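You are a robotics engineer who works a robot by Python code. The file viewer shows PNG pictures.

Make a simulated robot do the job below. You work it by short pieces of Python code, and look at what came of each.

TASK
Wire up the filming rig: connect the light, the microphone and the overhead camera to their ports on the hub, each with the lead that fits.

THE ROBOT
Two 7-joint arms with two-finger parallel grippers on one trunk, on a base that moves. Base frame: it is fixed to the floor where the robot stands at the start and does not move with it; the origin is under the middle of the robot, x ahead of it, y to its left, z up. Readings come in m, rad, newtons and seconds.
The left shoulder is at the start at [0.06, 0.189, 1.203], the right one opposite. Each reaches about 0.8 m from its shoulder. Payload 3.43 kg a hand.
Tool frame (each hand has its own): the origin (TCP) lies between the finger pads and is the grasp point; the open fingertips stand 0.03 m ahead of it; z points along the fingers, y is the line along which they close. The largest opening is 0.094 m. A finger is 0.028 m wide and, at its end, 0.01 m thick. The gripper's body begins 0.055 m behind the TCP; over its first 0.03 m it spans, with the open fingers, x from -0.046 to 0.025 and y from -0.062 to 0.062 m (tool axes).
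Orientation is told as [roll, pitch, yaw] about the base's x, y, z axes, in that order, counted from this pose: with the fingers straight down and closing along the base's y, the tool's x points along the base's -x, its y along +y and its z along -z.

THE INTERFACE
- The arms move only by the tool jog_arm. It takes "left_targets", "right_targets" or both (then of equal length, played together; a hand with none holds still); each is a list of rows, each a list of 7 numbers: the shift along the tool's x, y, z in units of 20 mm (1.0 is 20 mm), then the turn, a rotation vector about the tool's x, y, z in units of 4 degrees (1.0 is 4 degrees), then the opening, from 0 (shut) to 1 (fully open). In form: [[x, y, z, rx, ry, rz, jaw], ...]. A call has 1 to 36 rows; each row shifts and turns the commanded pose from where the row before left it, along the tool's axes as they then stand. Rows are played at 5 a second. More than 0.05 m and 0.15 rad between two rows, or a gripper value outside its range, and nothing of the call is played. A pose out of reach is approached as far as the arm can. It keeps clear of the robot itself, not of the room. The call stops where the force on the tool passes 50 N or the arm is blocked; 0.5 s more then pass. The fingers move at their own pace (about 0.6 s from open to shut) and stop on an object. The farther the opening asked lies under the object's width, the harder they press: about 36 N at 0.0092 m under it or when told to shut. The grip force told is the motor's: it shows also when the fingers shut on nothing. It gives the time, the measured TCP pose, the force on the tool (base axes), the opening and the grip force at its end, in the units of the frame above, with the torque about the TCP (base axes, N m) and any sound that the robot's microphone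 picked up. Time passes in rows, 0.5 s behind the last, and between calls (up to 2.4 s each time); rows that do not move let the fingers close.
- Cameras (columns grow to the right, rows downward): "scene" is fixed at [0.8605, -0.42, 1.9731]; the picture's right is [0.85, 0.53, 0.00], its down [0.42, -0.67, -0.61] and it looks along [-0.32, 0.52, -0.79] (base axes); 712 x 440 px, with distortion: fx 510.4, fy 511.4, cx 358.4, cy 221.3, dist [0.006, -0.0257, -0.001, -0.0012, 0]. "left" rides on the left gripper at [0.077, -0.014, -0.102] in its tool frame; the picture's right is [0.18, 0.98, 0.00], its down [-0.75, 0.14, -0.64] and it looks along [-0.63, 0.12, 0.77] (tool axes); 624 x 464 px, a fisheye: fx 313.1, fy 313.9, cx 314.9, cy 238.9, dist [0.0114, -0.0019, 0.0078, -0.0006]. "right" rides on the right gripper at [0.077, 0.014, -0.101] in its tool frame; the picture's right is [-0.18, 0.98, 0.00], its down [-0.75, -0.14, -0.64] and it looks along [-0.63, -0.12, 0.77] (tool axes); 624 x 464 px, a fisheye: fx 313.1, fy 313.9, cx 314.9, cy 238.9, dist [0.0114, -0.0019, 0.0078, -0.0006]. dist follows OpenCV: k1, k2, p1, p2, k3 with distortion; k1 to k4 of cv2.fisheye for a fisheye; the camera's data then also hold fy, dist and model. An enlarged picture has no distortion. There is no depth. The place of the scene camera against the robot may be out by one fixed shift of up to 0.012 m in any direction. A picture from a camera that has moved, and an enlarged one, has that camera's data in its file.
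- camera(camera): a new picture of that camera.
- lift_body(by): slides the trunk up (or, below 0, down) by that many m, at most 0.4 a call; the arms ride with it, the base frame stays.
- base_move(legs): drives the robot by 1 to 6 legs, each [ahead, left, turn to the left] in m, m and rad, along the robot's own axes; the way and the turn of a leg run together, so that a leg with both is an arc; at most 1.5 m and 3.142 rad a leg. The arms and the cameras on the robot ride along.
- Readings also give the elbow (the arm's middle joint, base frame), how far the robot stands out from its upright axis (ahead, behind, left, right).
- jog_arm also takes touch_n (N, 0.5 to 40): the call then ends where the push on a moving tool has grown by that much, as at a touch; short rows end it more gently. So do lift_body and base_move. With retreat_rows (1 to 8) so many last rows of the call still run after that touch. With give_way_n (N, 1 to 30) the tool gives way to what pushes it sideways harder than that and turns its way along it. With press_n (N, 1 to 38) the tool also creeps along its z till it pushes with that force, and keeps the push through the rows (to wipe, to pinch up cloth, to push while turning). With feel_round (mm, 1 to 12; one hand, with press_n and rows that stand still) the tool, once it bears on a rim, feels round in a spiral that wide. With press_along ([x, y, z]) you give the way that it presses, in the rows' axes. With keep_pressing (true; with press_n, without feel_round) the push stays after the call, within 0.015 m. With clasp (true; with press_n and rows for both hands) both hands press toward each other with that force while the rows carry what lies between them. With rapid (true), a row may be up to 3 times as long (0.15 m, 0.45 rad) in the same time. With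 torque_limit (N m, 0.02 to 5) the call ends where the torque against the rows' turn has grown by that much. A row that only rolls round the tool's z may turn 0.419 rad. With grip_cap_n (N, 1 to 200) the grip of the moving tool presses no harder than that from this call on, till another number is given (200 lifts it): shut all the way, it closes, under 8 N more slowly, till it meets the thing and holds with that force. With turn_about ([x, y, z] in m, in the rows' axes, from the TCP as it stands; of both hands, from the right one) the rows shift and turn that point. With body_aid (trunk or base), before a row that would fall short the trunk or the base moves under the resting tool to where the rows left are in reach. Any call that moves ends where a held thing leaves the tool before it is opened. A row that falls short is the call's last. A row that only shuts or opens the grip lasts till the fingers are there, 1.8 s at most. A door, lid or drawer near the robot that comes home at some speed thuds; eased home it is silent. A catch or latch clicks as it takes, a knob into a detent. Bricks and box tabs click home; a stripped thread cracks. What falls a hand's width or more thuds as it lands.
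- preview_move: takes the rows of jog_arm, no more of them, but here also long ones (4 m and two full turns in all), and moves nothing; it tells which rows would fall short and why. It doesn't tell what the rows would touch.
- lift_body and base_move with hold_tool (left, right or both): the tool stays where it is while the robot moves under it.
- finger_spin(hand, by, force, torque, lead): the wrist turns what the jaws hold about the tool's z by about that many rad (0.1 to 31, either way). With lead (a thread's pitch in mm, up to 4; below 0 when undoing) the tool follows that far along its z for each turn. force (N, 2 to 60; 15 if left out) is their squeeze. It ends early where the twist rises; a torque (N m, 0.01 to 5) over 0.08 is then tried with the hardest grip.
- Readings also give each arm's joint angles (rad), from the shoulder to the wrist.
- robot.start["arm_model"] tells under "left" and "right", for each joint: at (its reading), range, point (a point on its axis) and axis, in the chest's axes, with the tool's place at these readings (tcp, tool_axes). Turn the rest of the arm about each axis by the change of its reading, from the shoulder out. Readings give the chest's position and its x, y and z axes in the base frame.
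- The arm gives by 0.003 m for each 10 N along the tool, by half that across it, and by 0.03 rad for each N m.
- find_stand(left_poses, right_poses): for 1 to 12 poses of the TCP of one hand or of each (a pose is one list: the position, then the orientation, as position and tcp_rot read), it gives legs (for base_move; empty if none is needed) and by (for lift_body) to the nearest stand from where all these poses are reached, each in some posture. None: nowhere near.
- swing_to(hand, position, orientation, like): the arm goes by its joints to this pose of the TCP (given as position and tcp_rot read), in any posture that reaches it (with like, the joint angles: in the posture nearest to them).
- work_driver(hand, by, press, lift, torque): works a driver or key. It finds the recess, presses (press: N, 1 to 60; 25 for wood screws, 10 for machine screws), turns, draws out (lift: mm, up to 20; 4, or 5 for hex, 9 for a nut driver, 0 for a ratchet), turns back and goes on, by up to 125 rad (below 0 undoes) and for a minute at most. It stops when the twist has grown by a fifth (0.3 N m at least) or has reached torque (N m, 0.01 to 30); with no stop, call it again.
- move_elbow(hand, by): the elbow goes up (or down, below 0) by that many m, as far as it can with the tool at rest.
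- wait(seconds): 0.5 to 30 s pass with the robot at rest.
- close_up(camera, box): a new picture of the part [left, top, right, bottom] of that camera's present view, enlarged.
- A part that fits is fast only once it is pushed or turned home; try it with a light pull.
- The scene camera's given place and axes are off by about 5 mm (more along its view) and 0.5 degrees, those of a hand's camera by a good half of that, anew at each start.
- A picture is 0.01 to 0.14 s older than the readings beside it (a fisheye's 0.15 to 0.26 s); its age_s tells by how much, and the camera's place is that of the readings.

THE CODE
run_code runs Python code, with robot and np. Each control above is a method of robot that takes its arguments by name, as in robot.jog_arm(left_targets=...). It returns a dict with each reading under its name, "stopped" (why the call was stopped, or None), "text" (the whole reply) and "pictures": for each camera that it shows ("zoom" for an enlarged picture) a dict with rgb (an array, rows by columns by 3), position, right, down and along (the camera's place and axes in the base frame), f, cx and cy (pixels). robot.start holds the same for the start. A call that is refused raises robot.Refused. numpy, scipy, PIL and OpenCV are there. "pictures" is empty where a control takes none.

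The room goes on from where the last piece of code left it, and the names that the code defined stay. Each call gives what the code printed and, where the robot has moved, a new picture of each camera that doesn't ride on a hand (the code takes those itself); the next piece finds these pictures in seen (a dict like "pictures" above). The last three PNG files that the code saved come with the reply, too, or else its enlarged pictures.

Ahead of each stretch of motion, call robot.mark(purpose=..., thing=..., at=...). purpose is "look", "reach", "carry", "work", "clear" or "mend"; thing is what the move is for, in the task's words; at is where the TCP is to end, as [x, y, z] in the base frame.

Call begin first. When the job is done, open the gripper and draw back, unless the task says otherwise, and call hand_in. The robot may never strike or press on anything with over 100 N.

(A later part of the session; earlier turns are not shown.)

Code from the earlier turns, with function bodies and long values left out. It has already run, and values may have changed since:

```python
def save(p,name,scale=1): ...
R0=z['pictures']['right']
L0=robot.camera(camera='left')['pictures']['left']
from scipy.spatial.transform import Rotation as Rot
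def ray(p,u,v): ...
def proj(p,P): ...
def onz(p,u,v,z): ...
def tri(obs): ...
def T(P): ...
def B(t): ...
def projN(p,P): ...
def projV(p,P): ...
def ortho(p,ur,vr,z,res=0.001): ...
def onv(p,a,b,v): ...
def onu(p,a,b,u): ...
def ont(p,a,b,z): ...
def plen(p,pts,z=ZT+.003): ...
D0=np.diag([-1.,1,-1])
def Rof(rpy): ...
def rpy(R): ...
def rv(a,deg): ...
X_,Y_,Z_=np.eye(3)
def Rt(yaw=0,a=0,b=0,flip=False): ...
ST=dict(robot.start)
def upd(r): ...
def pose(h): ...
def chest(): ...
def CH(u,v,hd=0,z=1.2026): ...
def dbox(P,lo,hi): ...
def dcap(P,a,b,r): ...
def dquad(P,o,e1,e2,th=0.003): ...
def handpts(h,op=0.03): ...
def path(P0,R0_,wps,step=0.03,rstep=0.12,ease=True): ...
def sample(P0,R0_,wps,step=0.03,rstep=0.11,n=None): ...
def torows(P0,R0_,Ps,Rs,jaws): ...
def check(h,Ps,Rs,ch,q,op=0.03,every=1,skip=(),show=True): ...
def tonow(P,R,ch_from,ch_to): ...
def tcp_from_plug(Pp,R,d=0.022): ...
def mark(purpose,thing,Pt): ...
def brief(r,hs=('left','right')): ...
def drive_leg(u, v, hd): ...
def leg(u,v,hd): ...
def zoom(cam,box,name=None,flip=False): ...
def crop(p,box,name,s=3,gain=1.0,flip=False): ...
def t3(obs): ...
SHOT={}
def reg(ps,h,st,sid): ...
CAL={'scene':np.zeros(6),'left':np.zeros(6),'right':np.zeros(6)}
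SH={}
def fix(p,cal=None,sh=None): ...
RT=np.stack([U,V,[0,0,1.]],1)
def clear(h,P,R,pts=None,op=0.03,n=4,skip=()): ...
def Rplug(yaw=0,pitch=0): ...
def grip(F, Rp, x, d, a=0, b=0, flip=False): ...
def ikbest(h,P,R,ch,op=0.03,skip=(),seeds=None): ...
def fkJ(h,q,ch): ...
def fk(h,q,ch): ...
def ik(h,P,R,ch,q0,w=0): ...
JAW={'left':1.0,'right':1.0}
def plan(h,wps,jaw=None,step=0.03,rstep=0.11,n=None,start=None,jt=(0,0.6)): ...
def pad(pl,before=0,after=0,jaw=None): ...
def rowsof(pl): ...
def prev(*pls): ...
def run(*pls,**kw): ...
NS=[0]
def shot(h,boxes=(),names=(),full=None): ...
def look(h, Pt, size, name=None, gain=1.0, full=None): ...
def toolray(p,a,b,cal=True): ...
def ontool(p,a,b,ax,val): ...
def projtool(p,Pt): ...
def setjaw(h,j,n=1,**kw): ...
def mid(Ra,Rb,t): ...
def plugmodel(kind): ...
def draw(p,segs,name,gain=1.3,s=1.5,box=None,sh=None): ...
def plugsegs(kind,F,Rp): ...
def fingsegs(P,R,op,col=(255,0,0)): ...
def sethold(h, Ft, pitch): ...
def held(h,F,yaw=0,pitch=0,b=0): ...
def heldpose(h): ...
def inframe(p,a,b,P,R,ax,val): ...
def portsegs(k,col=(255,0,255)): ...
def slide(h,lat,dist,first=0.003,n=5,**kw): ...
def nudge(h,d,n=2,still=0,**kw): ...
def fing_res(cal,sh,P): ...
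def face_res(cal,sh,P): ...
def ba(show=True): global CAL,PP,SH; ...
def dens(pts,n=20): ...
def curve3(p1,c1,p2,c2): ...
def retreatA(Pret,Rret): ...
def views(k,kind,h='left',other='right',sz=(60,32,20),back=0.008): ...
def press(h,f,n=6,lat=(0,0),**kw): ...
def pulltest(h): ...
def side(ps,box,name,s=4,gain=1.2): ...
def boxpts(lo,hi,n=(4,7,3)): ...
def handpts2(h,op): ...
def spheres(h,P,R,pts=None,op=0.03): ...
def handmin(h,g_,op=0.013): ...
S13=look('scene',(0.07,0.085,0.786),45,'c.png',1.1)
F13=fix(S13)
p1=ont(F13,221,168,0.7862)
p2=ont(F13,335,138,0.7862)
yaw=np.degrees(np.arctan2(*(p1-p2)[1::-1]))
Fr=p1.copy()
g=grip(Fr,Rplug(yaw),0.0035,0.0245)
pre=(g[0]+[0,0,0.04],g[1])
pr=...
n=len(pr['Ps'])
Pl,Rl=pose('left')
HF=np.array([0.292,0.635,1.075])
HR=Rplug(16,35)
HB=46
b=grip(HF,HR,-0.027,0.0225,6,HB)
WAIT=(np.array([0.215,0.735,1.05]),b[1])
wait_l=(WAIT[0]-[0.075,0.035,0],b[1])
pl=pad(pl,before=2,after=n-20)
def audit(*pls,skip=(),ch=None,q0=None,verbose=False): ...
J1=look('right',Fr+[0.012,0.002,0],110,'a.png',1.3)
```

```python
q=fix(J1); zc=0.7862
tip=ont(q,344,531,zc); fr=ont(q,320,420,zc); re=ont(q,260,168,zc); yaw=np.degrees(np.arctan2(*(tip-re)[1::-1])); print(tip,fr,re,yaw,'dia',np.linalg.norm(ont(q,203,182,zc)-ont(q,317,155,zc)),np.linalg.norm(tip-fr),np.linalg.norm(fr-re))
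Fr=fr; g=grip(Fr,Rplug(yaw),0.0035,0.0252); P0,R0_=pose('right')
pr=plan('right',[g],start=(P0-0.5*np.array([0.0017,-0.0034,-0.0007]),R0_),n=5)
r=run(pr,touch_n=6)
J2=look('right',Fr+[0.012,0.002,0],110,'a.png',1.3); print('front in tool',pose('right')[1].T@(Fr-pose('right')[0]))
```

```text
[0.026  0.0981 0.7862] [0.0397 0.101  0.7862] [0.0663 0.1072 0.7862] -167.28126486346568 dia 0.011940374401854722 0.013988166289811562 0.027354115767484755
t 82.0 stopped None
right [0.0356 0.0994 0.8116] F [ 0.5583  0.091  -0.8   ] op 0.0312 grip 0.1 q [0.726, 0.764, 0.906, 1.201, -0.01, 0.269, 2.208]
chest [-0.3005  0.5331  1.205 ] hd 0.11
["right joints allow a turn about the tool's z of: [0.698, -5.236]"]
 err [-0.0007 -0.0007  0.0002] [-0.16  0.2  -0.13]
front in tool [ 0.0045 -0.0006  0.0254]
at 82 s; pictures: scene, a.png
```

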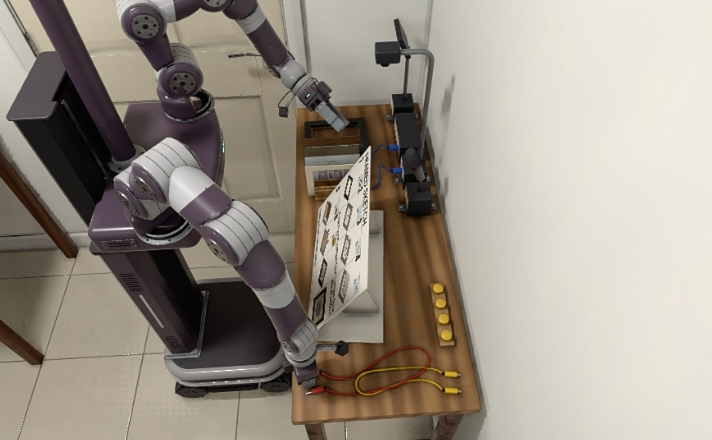

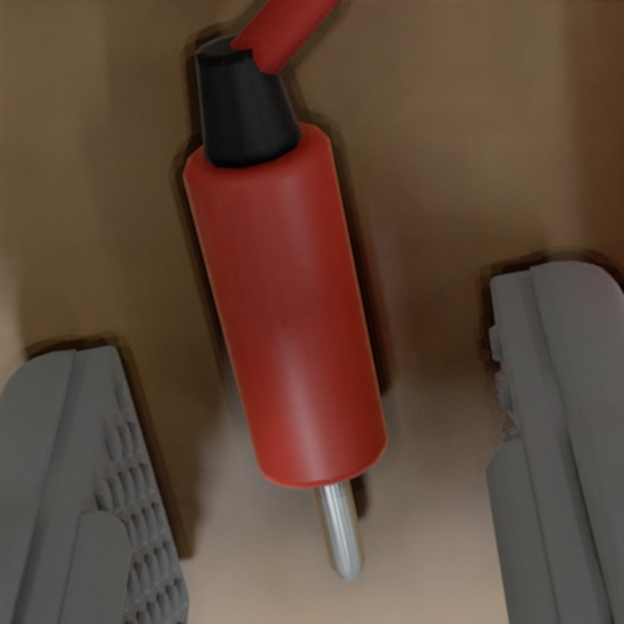

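```python
r=setjaw('right',0.0)
J3=look('right',Fr+[0.012,0.002,0],110,'a.png',1.3)
P0,R0_=pose('right')
top=(np.array([0.215,0.088,1.48]),Rt(-28,68))
pr=plan('right',[((0.045,0.097,0.88),R0_),((0.085,0.08,1.02),Rt(-150,0)),((0.14,0.07,1.17),Rt(-95,8)),((0.19,0.08,1.32),Rt(-50,35)),top],step=0.032,rstep=0.125)
audit(pr,skip=('table',),verbose=False); prev(pr)
```

```text
t 82.5 stopped None
right [0.0369 0.0984 0.813 ] F [-0.1722  0.6167  0.    ] op 0.0106 grip 36.5 q [0.73, 0.763, 0.909, 1.203, 0.009, 0.262, 2.185]
chest [-0.3007  0.5332  1.205 ] hd 0.11
["right joints allow a turn about the tool's z of: [0.698, -5.236]"]
right rows 30 ikerr 0.0185 dq 0.44 j6 0.29..0.93 end q [ 0.53  0.26 -0.33  1.63  0.08  0.39 -0.09] [(0.046, 'board', 'body', 0), (0.145, 'supp', 'cam', 3), (0.195, 'wall', 'fing', 29), (0.254, 'knobs', 'cam', 0), (0.446, 'rack', 'sh', 0)]
preview: right hand would fall short: row 14, 15, 16 (row 14: joint 6 at its end (1 is at the shoulder); short by 0.007 m and 0.052 rad; another posture of the arm reaches the last pose; with body_aid the robot looks for a place from which the rows are in reach)
at 83 s; pictures: scene, a.png
```

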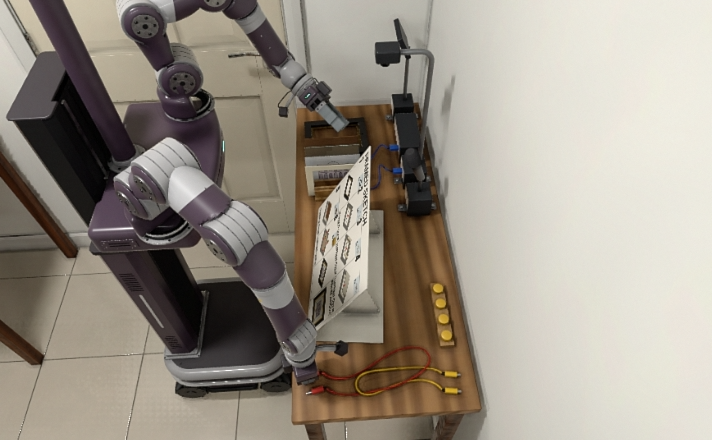

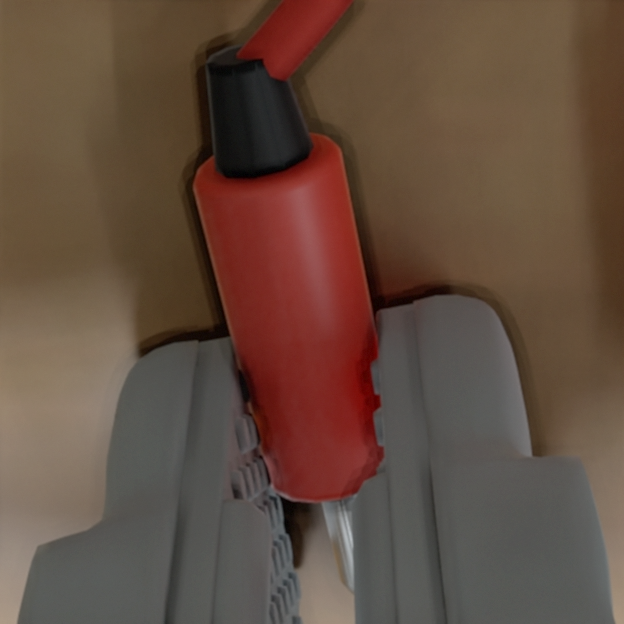

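```python
def Rarm(yaw,tilt,az): return rv(Z_,az)@rv(Y_,-tilt)@rv(Z_,yaw-az)@D0
top=(np.array([0.215,0.088,1.48]),Rarm(-28,66,-30))
pr=plan('right',[((0.045,0.097,0.88),Rarm(-165,0,-40)),((0.085,0.08,1.02),Rarm(-140,10,-38)),((0.14,0.07,1.17),Rarm(-95,28,-35)),((0.19,0.08,1.32),Rarm(-55,46,-32)),top],step=0.032,rstep=0.125)
audit(pr,skip=('table',))
if prev(pr):
    mark('carry','red microphone lead, lifted free of the yellow lead',top[0])
    r=run(pr)
    S15=look('scene',(0.22,0.09,0.85),170,'a.png',1.1)
    J4=shot('right',full='b.png')
```

```text
right rows 27 ikerr 0.0000 dq 0.13 j6 0.29..0.53 end q [ 0.51 -0.06  0.37  1.18 -0.04  0.51  0.01] [(0.046, 'board', 'body', 0), (0.135, 'supp', 'cam', 3), (0.195, 'wall', 'fing', 26), (0.254, 'knobs', 'cam', 0), (0.446, 'rack', 'sh', 0)]
preview: every row is in reach
t 88.9 stopped None
right [0.2174 0.0935 1.4783] F [ 0.3345 -0.7336 -0.2   ] op 0.0106 grip 35.9 q [0.492, -0.052, 0.33, 1.211, -0.068, 0.503, 0.035]
chest [-0.3009  0.5336  1.205 ] hd 0.11
["right joints allow a turn about the tool's z of: [2.967, -2.967]"]
 err [ 0.0024  0.0055 -0.0017] [-0.08  0.32 -0.11]
at 89 s; pictures: scene, a.png, b.png
```

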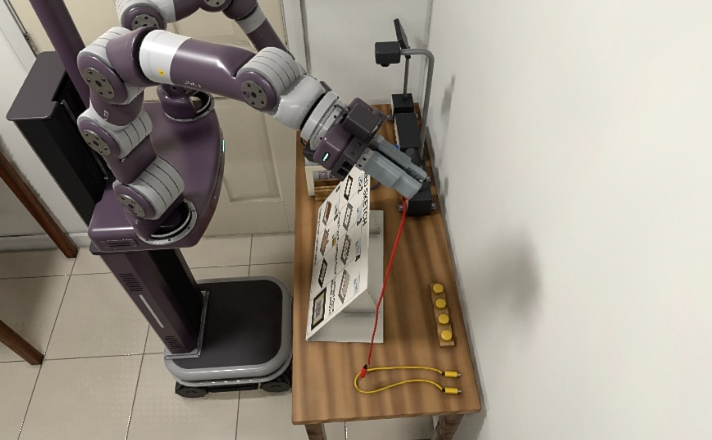

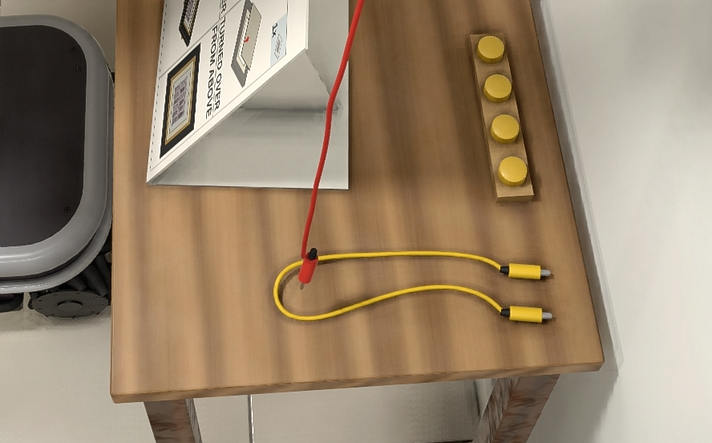

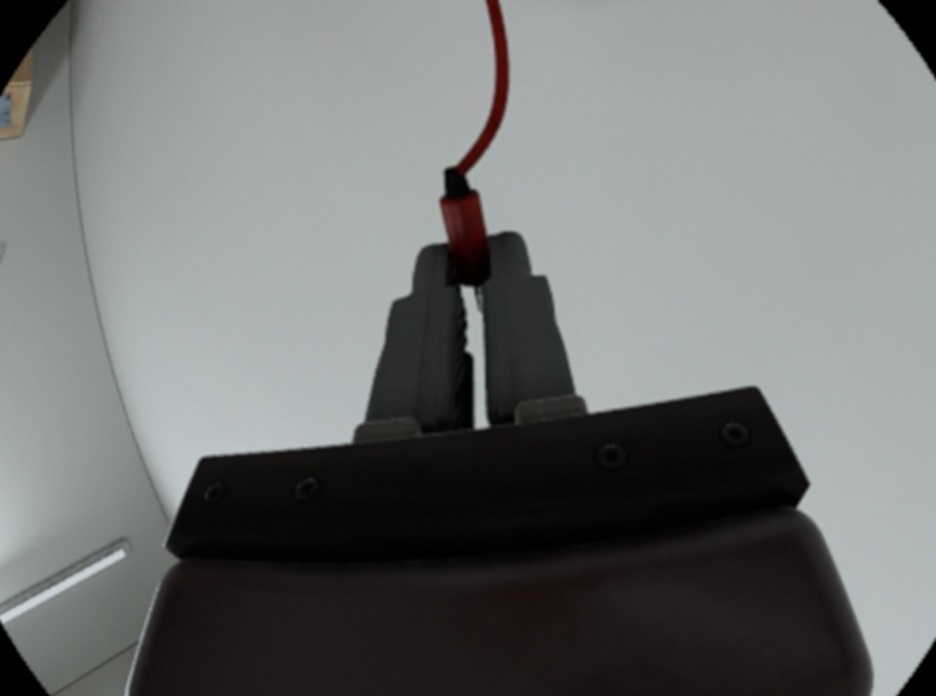

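```python
S16=look('scene',(0.18,0.08,0.82),60,'a.png',1.1)
Pa,Ra=pose('right'); boot=Pa+Ra@np.array([0.04,0,0.026]); print(boot)
q=fix(S15)
for z in(0.80,0.83,0.86,0.89): P=ont(q,313,251,z); print(z,P,np.linalg.norm(P-boot))
```

```text
[0.223  0.0884 1.4312]
0.8 [0.1847 0.1077 0.8   ] 0.6326316447749047
0.83 [0.1834 0.0959 0.83  ] 0.6025281727214634
0.86 [0.1821 0.0841 0.86  ] 0.5726591618755322
0.89 [0.1807 0.0723 0.89  ] 0.5430633004000233
at 92 s; pictures: a.png
```

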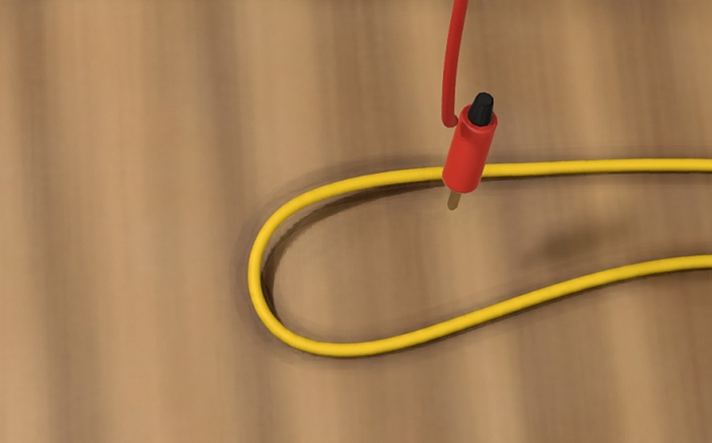

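```python
FA=np.array([ontool(J3,322,470,2,0.0265)[0],0,0.0265]); print(FA,ontool(J3,268,163,2,0.0265))
a=grip(HF,HR,FA[0],FA[2],0,HB-90); b=grip(HF,HR,-0.027,0.0225,6,HB); bpre=(b[0]-b[1][:,2]*0.045,b[1])
ch1=CH(-0.225,0.57,0,1.205); c0=chest()
sr=tonow(*pose('right'),c0,ch1); sl=tonow(*pose('left'),c0,ch1); print(sr[0],sl[0])
def layplan(sr,sl):
    pr=plan('right',[((0.318,0.25,1.475),Rarm(-15,64,-12)),((0.325,0.315,1.40),Rarm(-5,56,-6)),((0.318,0.45,1.245),Rt(8,44,-18)),a],start=sr,step=0.028,rstep=0.11)
    n=len(pr['Ps']); pl=pad(plan('left',[bpre],start=sl,n=7),before=n-7); return pl,pr
pl,pr=layplan(sr,sl); audit(pl,pr,ch=ch1)
for t in np.linspace(0,1,4):
    ch=CH(c0[0][0]+t*(ch1[0][0]-c0[0][0]),c0[0][1]+t*(ch1[0][1]-c0[0][1]),0,1.205); p,r_,pts=fk('left',ST['left_joint angles'],ch); print(clear('left',p,r_,pts,0.043,2))
```

```text
[0.0019 0.     0.0265] [ 0.0296 -0.0019  0.0265]
[0.2922 0.1289 1.4789] [0.2128 0.7342 1.0487]
left rows 26 ikerr 0.0000 dq 0.05 j6 0.75..0.89 end q [ 0.08 -0.28  1.23  1.72  2.05  0.75 -1.9 ] [(0.048, 'camhead', 'motor', 25), (0.049, 'board', 'fing', 24), (0.096, 'campost', 'motor', 25), (0.101, 'rack', 'fing', 0), (0.108, 'mic', 'fing', 25)]
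right rows 26 ikerr 0.0000 dq 0.14 j6 0.44..0.86 end q [-0.18  0.24  1.04  1.06  1.31  0.86 -1.31] [(0.053, 'board', 'cam', 25), (0.059, 'mic', 'fing', 25), (0.087, 'wall', 'fing', 7), (0.092, 'camhead', 'body', 25), (0.093, 'campost', 'fing', 25)]
arm-arm (np.float64(0.048), 'fing', 'body', 25)
[(0.086, 'board', 'fing'), (0.099, 'rack', 'fing')]
[(0.081, 'board', 'fing'), (0.099, 'rack', 'fing')]
[(0.082, 'board', 'fing'), (0.099, 'rack', 'fing')]
[(0.091, 'board', 'fing'), (0.101, 'camhead', 'motor')]
at 92 s; pictures: none, as the robot has not moved
```

```python
mark('carry','red microphone lead, first plug, to the left hand',a[0])
r=upd(robot.base_move(legs=[leg(-0.225,0.57,0)])); brief(r)
pl,pr=layplan(pose('right'),pose('left')); audit(pl,pr)
if not r['stopped'] and prev(pl,pr):
    r=run(pl,pr)
    def hoviews(kind):
        Pa,Ra=pose('right'); Pb,Rb=pose('left'); Fp=Pa+Ra@FA; Rp=np.stack([-Ra[:,0],-Ra[:,2],-Ra[:,1]],1)
        Rp=Rp if Rp[:,2]@(-Rb[:,2])>0 else Rp@rv(X_,180)
        Pc=Fp-Rp[:,0]*0.02; d1=look('left',Pc,130); d2=look('right',Pc,160)
        segs=plugsegs(kind,Fp,Rp)+fingsegs(Pa,Ra,ST['right_opening'])+fingsegs(Pb,Rb,ST['left_opening'],(255,255,0))
        draw(d1,segs,'a.png'); draw(d2,segs,'b.png'); return d1,d2,Fp,Rp
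    K1,K2,Fp,RpB=hoviews('red')
    S17=look('scene',(0.31,0.4,0.79),150,'c.png',1.1)
```

```text
t 93.6 stopped None
left [0.2115 0.7338 1.0485] F [-0.6622  0.107   0.3   ] op 0.0429 grip 0.1 q [0.346, -0.225, 1.386, 1.6, 1.864, 0.888, -1.981]
right [0.2903 0.1293 1.479 ] F [-0.6752 -0.2533 -0.3   ] op 0.0106 grip 36.0 q [0.494, -0.058, 0.332, 1.216, -0.068, 0.501, 0.035]
chest [-0.2266  0.5693  1.205 ] hd 0.03
left rows 26 ikerr 0.0001 dq 0.05 j6 0.75..0.89 end q [ 0.08 -0.28  1.24  1.71  2.04  0.75 -1.89] [(0.048, 'camhead', 'motor', 25), (0.049, 'board', 'fing', 24), (0.096, 'campost', 'motor', 25), (0.101, 'rack', 'fing', 0), (0.108, 'mic', 'fing', 25)]
right rows 26 ikerr 0.0000 dq 0.14 j6 0.44..0.86 end q [-0.18  0.24  1.03  1.05  1.31  0.86 -1.3 ] [(0.053, 'board', 'cam', 25), (0.059, 'mic', 'fing', 25), (0.087, 'wall', 'fing', 7), (0.092, 'camhead', 'body', 25), (0.093, 'campost', 'fing', 25)]
arm-arm (np.float64(0.048), 'fing', 'body', 25)
preview: every row is in reach
t 100.3 stopped None
left [0.226  0.6667 1.0946] F [-0.6912 -1.4739  0.2   ] op 0.0429 grip 0.1 q [0.077, -0.332, 1.295, 1.681, 2.037, 0.742, -1.88]
right [0.2899 0.6122 1.0923] F [-0.3376 -0.1267 -0.8   ] op 0.0106 grip 36.0 q [-0.168, 0.248, 1.021, 1.066, 1.316, 0.867, -1.323]
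chest [-0.227   0.57    1.2079] hd 0.03
["left joints allow a turn about the tool's z of: [1.047, -5.236]", "right joints allow a turn about the tool's z of: [4.538, -1.92]"]
 err [-0.0002  0.0003  0.0009] [ 0.11 -0.24  0.06]
 err [ 0.0018 -0.0026  0.0006] [ 0.2  -0.01  0.19]
at 100 s; pictures: scene, a.png, b.png, c.png
```

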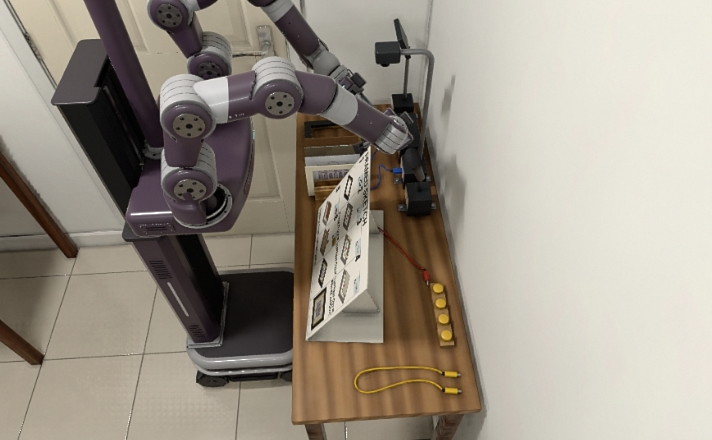

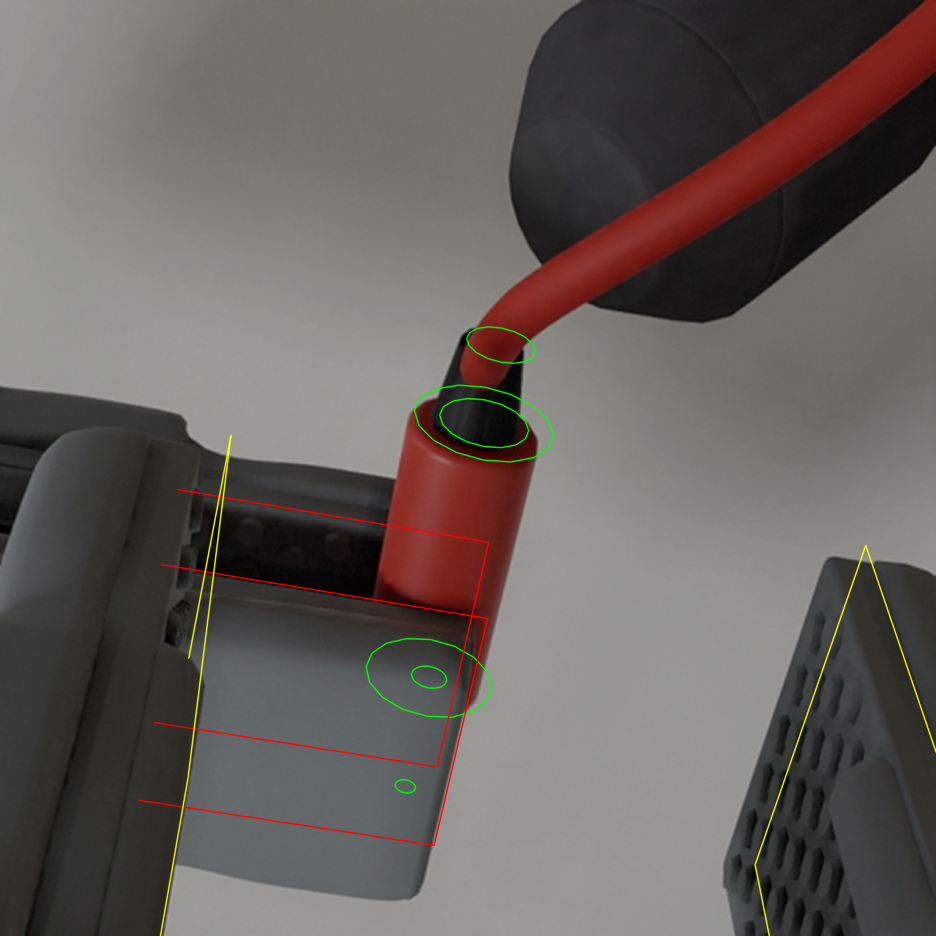

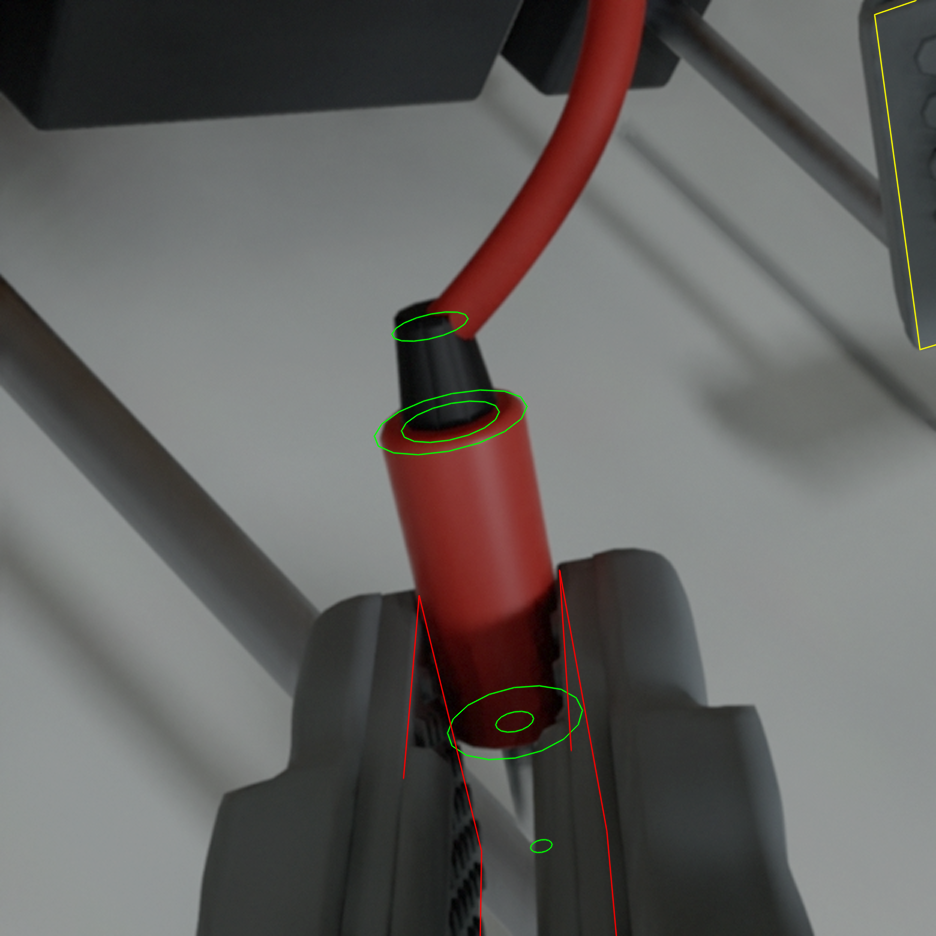

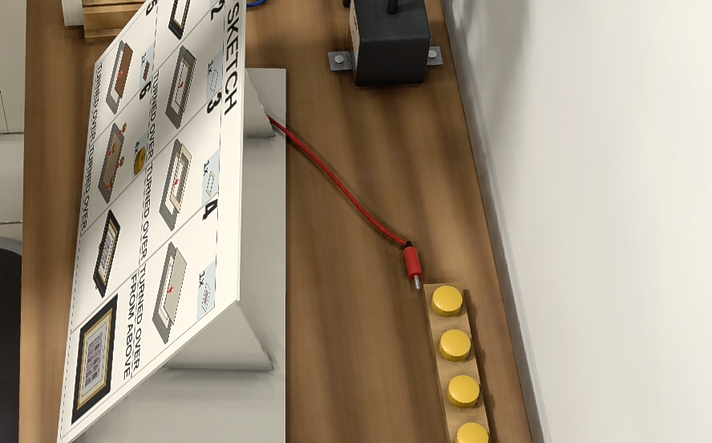

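```python
MOUNT={}
for h,ps in(('left',[L0]),('right',[R0])):
    p=ps[0]; t,R=SHOT[p['sid']]; MOUNT[h]=(R.T@(p['position']-t),R.T@np.stack([p['right'],p['down'],p['along']],1)); print(h,MOUNT[h])
def refresh(h,p=None,show=True):
    p=p or robot.camera(camera=h)['pictures'][h]; c,A=MOUNT[h]
    R=Rot.from_matrix(np.stack([p['right'],p['down'],p['along']],1)@np.linalg.inv(A)).as_matrix(); t=p['position']-R@c
    d=RT.T@(t-np.array(ST[h+'_position']))
    if show and np.abs(d).max()>0.0006: print(h,'settled by',d)
    ST[h+'_position']=t; ST[h+'_tcp_rot']=rpy(R)
def shot(h,boxes=(),names=(),full=None):
    NS[0]+=1; sid=h[0].upper()+'_%d'%NS[0] if h!='scene' else 'S'
    ps=[robot.camera(camera=h)['pictures'][h]]+[zoom(h,b) for b in boxes]
    if h!='scene': refresh(h,ps[0])
    reg(ps,h,ST,sid)
    if full: save(ps[0],full,1.5)
    for p,n in zip(ps[1:],names): save(p,n)
    return ps
refresh('left'); refresh('right')
K1,K2,Fp,RpB=hoviews('red')
S18=look('scene',(0.355,0.35,0.79),45,'c.png',1.1)
```

```text
left (array([ 0.0792, -0.0142, -0.1018]), array([[ 0.1834, -0.7527, -0.6325],
       [ 0.983 ,  0.1405,  0.1178],
       [ 0.0003, -0.6434,  0.7656]]))
right (array([ 0.0779,  0.0143, -0.1038]), array([[-0.1849, -0.7527, -0.6318],
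       [ 0.9827, -0.1407, -0.12  ],
       [ 0.0013, -0.6431,  0.7657]]))
left settled by [ 0.0013 -0.0009  0.0027]
right settled by [ 0.0006  0.0022 -0.001 ]
at 100 s; pictures: a.png, b.png, c.png
```

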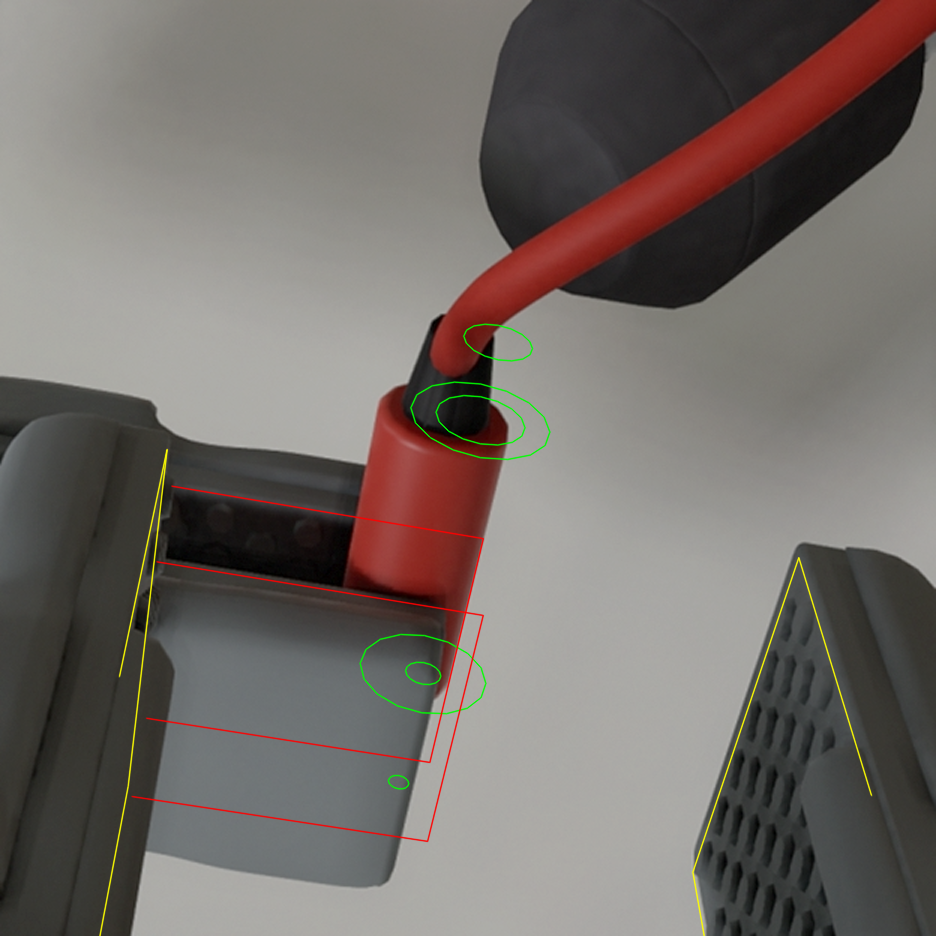

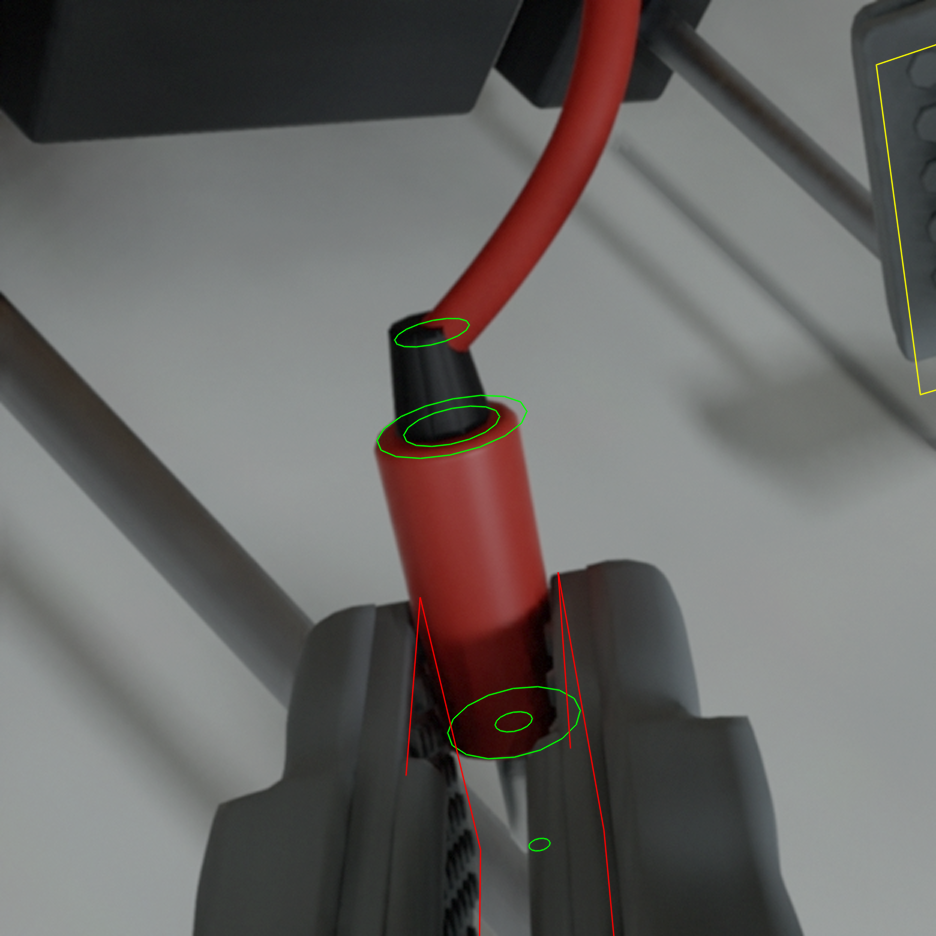

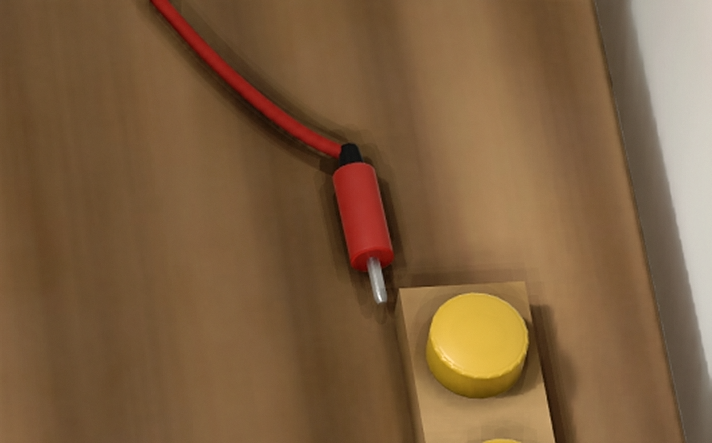

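```python
allp=[v for v in list(globals().values()) if isinstance(v,dict) and 'sid' in v and v.get('cam') in('left','right')]
for v in list(globals().values()):
    if isinstance(v,list): allp+=[p for p in v if isinstance(p,dict) and 'sid' in p and p.get('cam') in('left','right')]
lastn=NS[0]-3
for h in('left','right'):
    seen_=set(); C=[]
    for p in allp:
        if p['cam']!=h or p['sid'] in seen_: continue
        if '_' in p['sid'] and int(p['sid'].split('_')[1])>lastn: continue
        t,R=SHOT[p['sid']]; key=tuple(np.round(t,4))
        if key in seen_: continue
        seen_|={p['sid'],key}; C.append(R.T@(p['position']-t))
    C=np.array(C); print(h,len(C),C.mean(0),C.std(0))
    s=-1 if h=='left' else 1
    th=np.arctan2(0.1834,0.983); al=np.array([-0.6320,-s*0.1185,0.7659]); rt=np.array([-s*0.1842,0.9829,0]); al/=np.linalg.norm(al); rt-=al*(rt@al); rt/=np.linalg.norm(rt)
    MOUNT[h]=(np.array([0.0771,s*0.0143,-0.1017 if h=='left' else -0.1014]),np.stack([rt,np.cross(al,rt),al],1)); print(MOUNT[h][1].T)
```

```text
left 15 [ 0.0771 -0.0145 -0.1015] [0.0009 0.0007 0.0009]
[[ 0.1842  0.9829 -0.    ]
 [-0.7528  0.1411 -0.643 ]
 [-0.632   0.1185  0.7659]]
right 26 [ 0.0768  0.0143 -0.1018] [0.0009 0.0011 0.0008]
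[[-0.1842  0.9829  0.    ]
 [-0.7528 -0.1411 -0.643 ]
 [-0.632  -0.1185  0.7659]]
at 100 s; pictures: none, as the robot has not moved
```

```python
for h in MOUNT: MOUNT[h]=(np.array([0.0770,(-1 if h=='left' else 1)*0.0144,-0.1016]),MOUNT[h][1])
for p in allp:
    t,R=SHOT[p['sid']]; SHOT[p['sid']]=(p['position']-R@MOUNT[p['cam']][0],R)
ba(False); print((fing_res(CAL,SH,PP)*4).round(1))
for n in('pm','pc','phc','phm','phl','pl','b3f','r1'): print(n,T(PP[n]))
for k in SH: print(k,(RT.T@SH[k][:3]*1000).round(1),end='; ')
K1,K2,Fp,RpB=hoviews('red')
```

```text
scene [-0.001   0.0023 -0.0014 -0.0065  0.0008  0.0069]
left [-0.0021 -0.0024  0.0002  0.0018  0.0018  0.0021]
right [-0.0023 -0.002   0.0002 -0.0003  0.0002  0.0046]
[-3.3 -0.7 -0.1 -0.9 -0.7 -5.2  0.2  2.8  1.1  2.3  2.1  1.7  1.2 -1.6 -0.9  0.9]
pm [0.3299 0.5976 0.8254]
pc [0.3296 0.7074 0.8255]
phc [0.3296 0.8069 0.8255]
phm [0.3295 0.8568 0.8256]
phl [0.3294 0.9065 0.8255]
pl [0.3293 1.0008 0.8255]
b3f [0.3283 0.4816 0.7962]
r1 [0.0242 0.0967 0.7853]
L0 [ 0.4  0.1 -0.3]; L1 [-1.1 -0.8 -0.6]; L_28 [0.2 0.3 0.1]; L_29 [0.3 0.3 0.1]; L_30 [ 0.2 -0.1  0.3]; R0 [-0.3 -0.  -0.2]; R1 [ 0.1 -0.3  0.4]; R_1 [ 0.1  0.1 -0.3]; R_16 [-0.1 -0.1 -0.2]; R_26 [0.2 0.6 0.4]; R_27 [-0.2 -0.3  0.3]; left settled by [-0.0017 -0.0004 -0.0013]
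right settled by [-0.001  -0.0021  0.0006]
at 100 s; pictures: a.png, b.png
```

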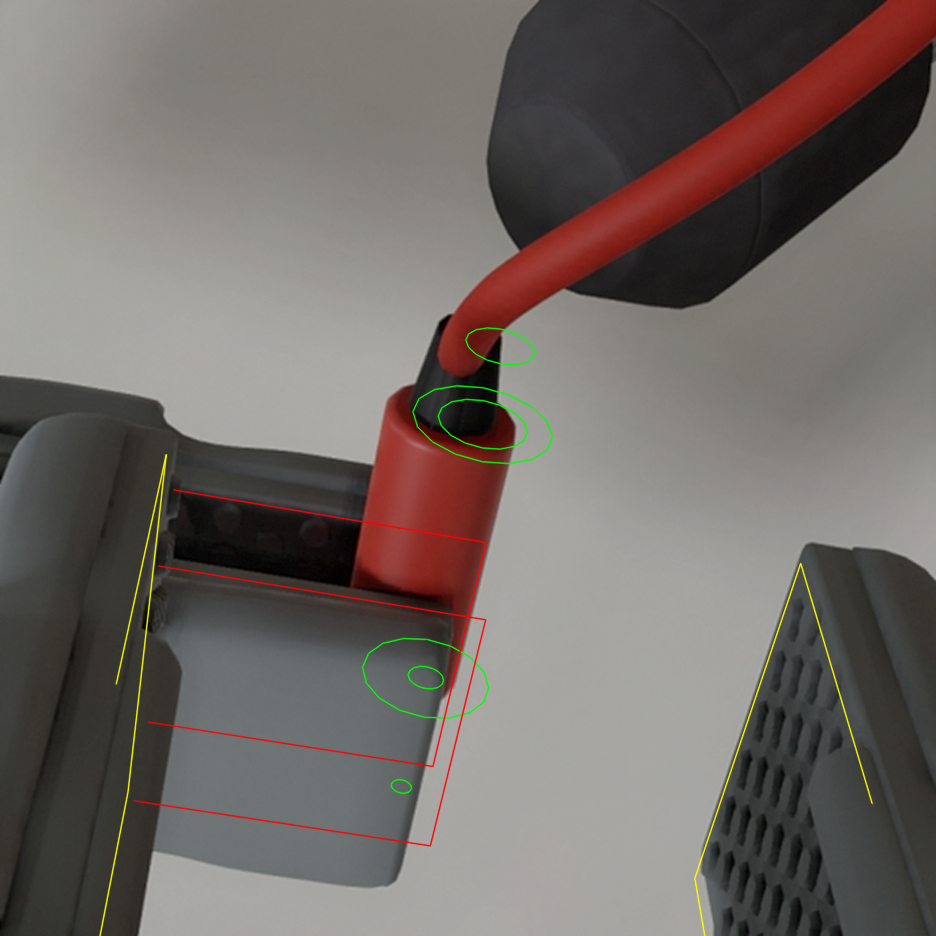

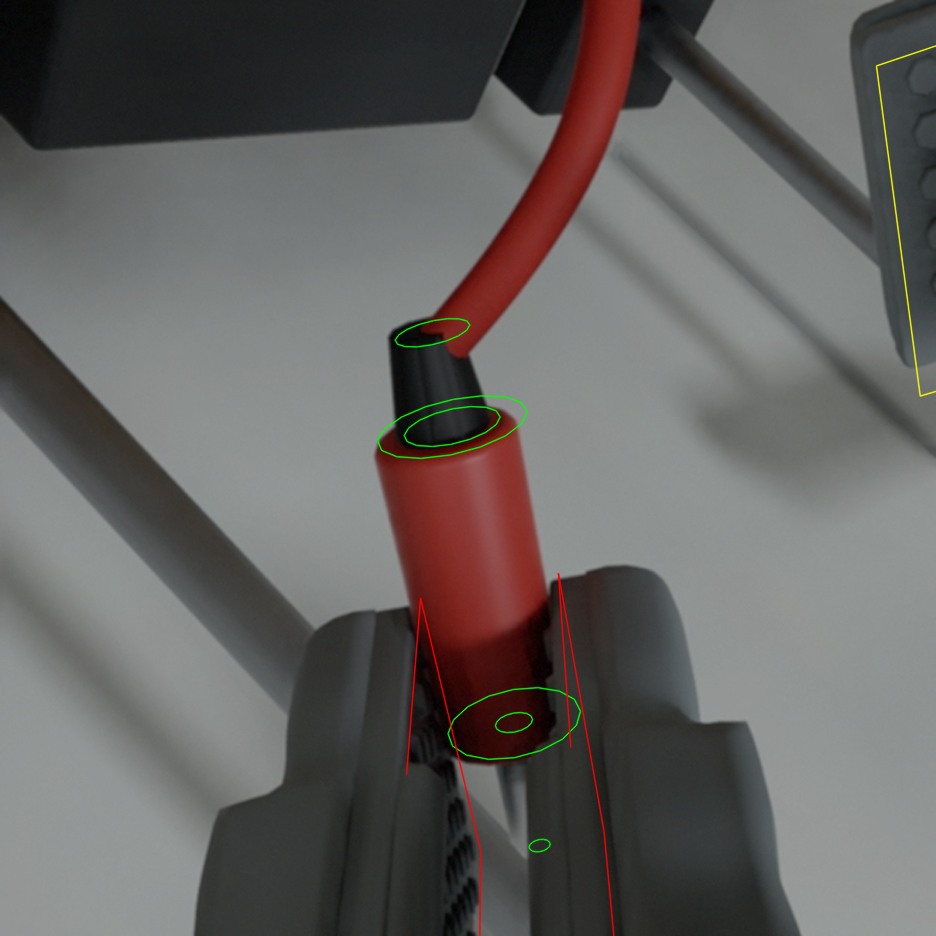

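```python
Fp2=Fp+RpB@np.array([0.0005,-0.0032,0.0]); Pb,Rb=pose('left')
b=grip(Fp2,RpB,-0.0288,0.0225,6,0); print(Rb.T@(b[0]-Pb))
mark('reach','red microphone lead, first plug, from the right hand',b[0])
pl=plan('left',[b],n=5,jaw=0.30); r=run(pl,touch_n=4)
Pc=Fp2-RpB[:,0]*0.02
K3=look('left',Pc,130,'a.png',1.3); K4=look('right',Pc,160,'b.png',1.3)
Pb,Rb=pose('left'); Pa,Ra=pose('right'); print('plug front in B',Rb.T@(Fp2-Pb)); print('B finger corners in A',[Ra.T@(Pb+Rb@np.array([-0.014,s*0.016,z])-Pa) for s in(-1,) for z in(0.03,0.0)])
```

```text
[ 0.0009 -0.0006  0.0478]
t 103.1 stopped stopped in row 5 (left hand): the force on the tool changed by as much as was asked (hand on the other arm); the commanded pose now lies on the row's line, as far along as the tool got
left [0.2569 0.6397 1.072 ] F [-2.0193  0.9605  0.5   ] op 0.0288 grip 0.1 q [-0.024, -0.141, 1.281, 1.538, 2.18, 0.709, -1.944]
chest [-0.2262  0.5695  1.2117] hd 0.02
["left joints allow a turn about the tool's z of: [1.222, -5.236]", "stopped in row 5 (left hand): the force on the tool changed by as much as was asked (hand on the other arm); the commanded pose now lies on the row's line, as far along as the tool got"]
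 err [0.0004 0.0015 0.0002] [-0.13  0.53  0.13]
plug front in B [-0.0281 -0.0007  0.026 ]
B finger corners in A [array([ 0.0141, -0.0049,  0.0097]), array([0.0171, 0.025 , 0.0096])]
at 103 s; pictures: scene, a.png, b.png
```

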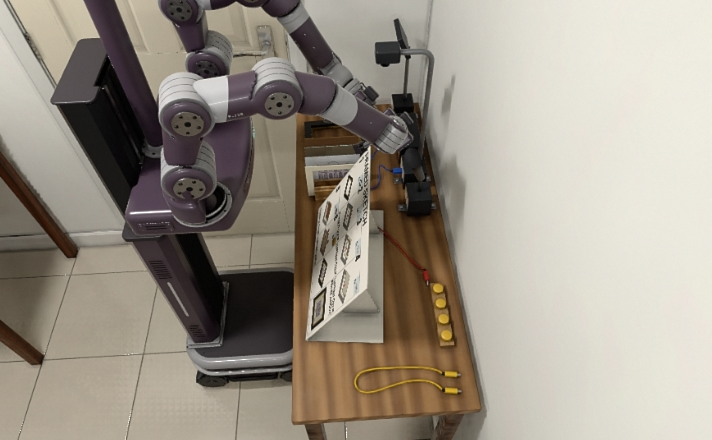

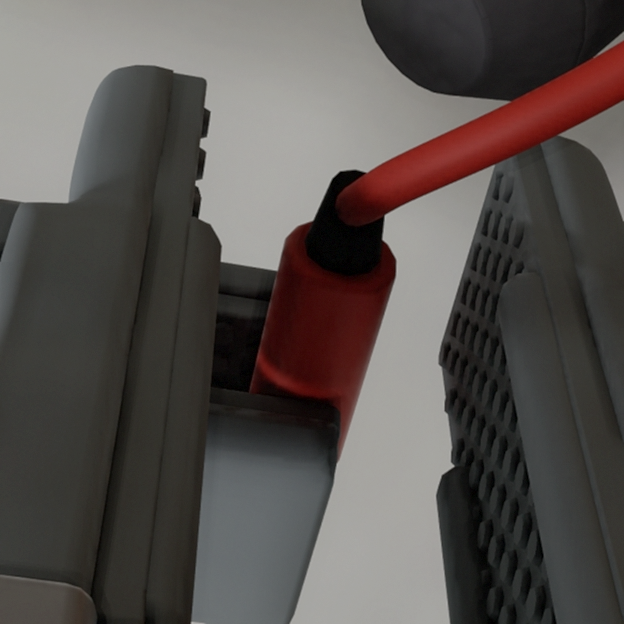

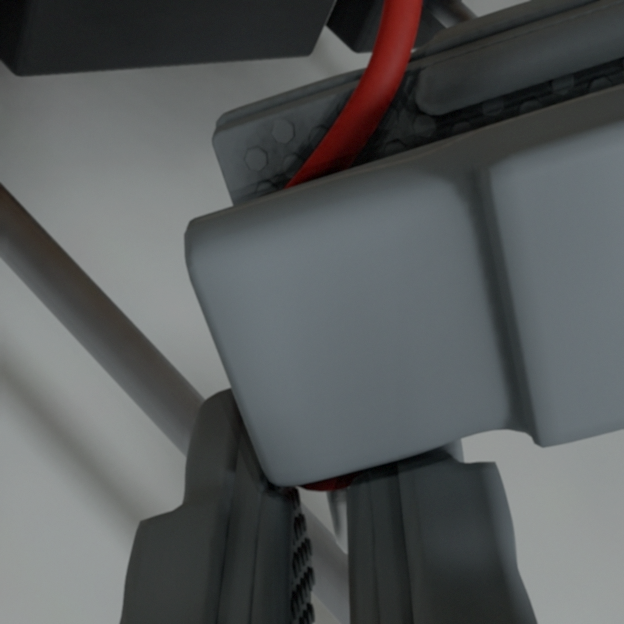

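```python
c=[ontool(K3,a_,b_,2,0.0235) for a_,b_ in[(284,243),(396,266)]]; fl=[ontool(K3,a_,b_,2,0.03) for a_,b_ in[(205,78),(440,362)]]; print(c,fl)
dy=(c[0][1]+c[1][1])/2-(fl[0][1]+fl[1][1])/2; print(dy)
r=upd(robot.jog_arm(left_targets=[[0.06,float(np.clip(dy,-0.002,0.002))/0.02,0.04,0,0,0,0.30],[0,0,0,0,0,0,0]])); JAW['left']=0; brief(r)
K5=look('left',Pc,130,'a.png',1.3); refresh('right')
Pb,Rb=pose('left'); Ft=Rb.T@(Fp2-Pb); al=np.degrees(np.arcsin((Rb.T@RpB[:,0])[2])); print('plug front in B',Ft,al); sethold('left',(Ft[0],0,Ft[2]),al)
```

```text
[array([ 0.0007, -0.005 ,  0.0235]), array([0.0001, 0.0067, 0.0235])] [array([ 0.0137, -0.0151,  0.03  ]), array([-0.0151,  0.0156,  0.03  ])]
0.0006352623945631826
t 103.7 stopped None
left [0.2566 0.6385 1.0713] F [-0.6204  2.0482  2.4   ] op 0.0104 grip 35.5 q [-0.026, -0.145, 1.295, 1.532, 2.196, 0.719, -1.962]
right [0.2889 0.6121 1.0906] F [ 0.8184 -1.9443 -2.2   ] op 0.0106 grip 35.4 q [-0.168, 0.241, 1.065, 1.026, 1.311, 0.867, -1.318]
chest [-0.2262  0.5695  1.2117] hd 0.02
["left joints allow a turn about the tool's z of: [1.222, -5.236]"]
left settled by [-0.0005  0.0003 -0.0008]
right settled by [-0.     -0.      0.0006]
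plug front in B [-0.0294 -0.0012  0.0256] 6.283764471302433
at 104 s; pictures: scene, a.png
```

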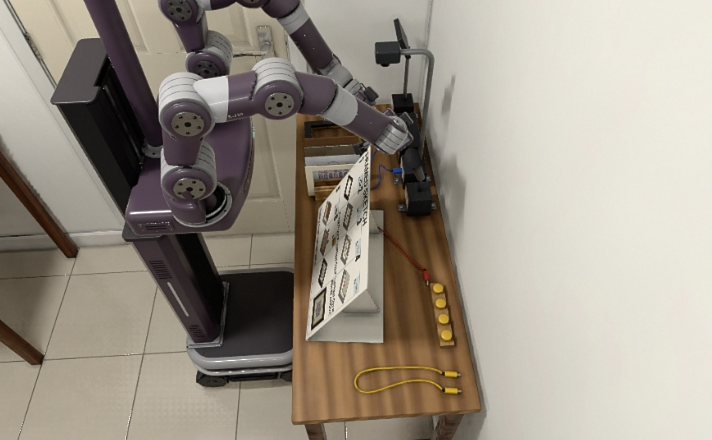

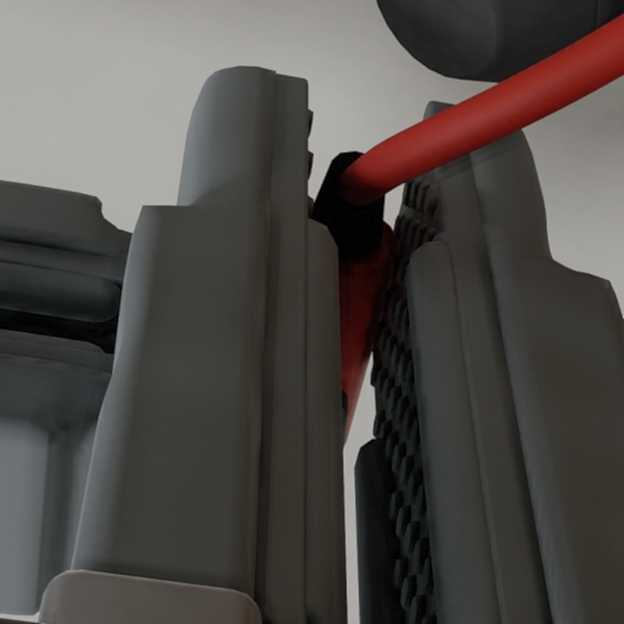

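```python
Pret=np.array([0.295,0.51,1.125]); Rret=Rt(42,22,0); pr=retreatA(Pret,Rret)
hold=pad(plan('left',[pose('left')],n=1),after=len(pr['Ps'])-1); audit(hold,pr)
if prev(pr):
    mark('clear','red microphone lead, passed to the left hand',Pret)
    r=run(pr); refresh('left')
    K6=look('right',heldpose('left')[0]-RpB[:,0]*0.002,80)
    F,Rp=heldpose('left'); Pb,Rb=pose('left'); draw(K6,plugsegs('red',F,Rp)+fingsegs(Pb,Rb,0.0104),'a.png')
```

```text
left rows 12 ikerr 0.0000 dq 0.01 j6 0.72..0.72 end q [-0.02 -0.14  1.3   1.53  2.19  0.72 -1.96] [(0.038, 'board', 'fing', 0), (0.049, 'camhead', 'motor', 0), (0.062, 'mic', 'fing', 0), (0.098, 'campost', 'motor', 0), (0.129, 'supp', 'fing', 0)]
right rows 12 ikerr 0.0001 dq 0.14 j6 0.68..0.91 end q [-0.19  0.13  0.81  1.22  0.32  0.68 -0.76] [(0.046, 'mic', 'fing', 0), (0.053, 'board', 'cam', 0), (0.093, 'camhead', 'body', 0), (0.095, 'campost', 'fing', 0), (0.096, 'supp', 'cam', 0)]
arm-arm (np.float64(0.04), 'body', 'body', 0)
preview: every row is in reach
t 107.3 stopped None
right [0.2941 0.5103 1.1255] F [ 0.3407  0.9869 -0.2   ] op 0.0377 grip 0.2 q [-0.187, 0.117, 0.812, 1.232, 0.325, 0.668, -0.759]
chest [-0.2264  0.5694  1.2117] hd 0.03
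["right joints allow a turn about the tool's z of: [3.84, -2.269]"]
 err [-0.0009  0.0003  0.0005] [ 0.39 -0.04 -0.57]
left settled by [-0.0015  0.0005  0.0008]
right settled by [-0.0003 -0.0008 -0.    ]
at 107 s; pictures: scene, a.png
```

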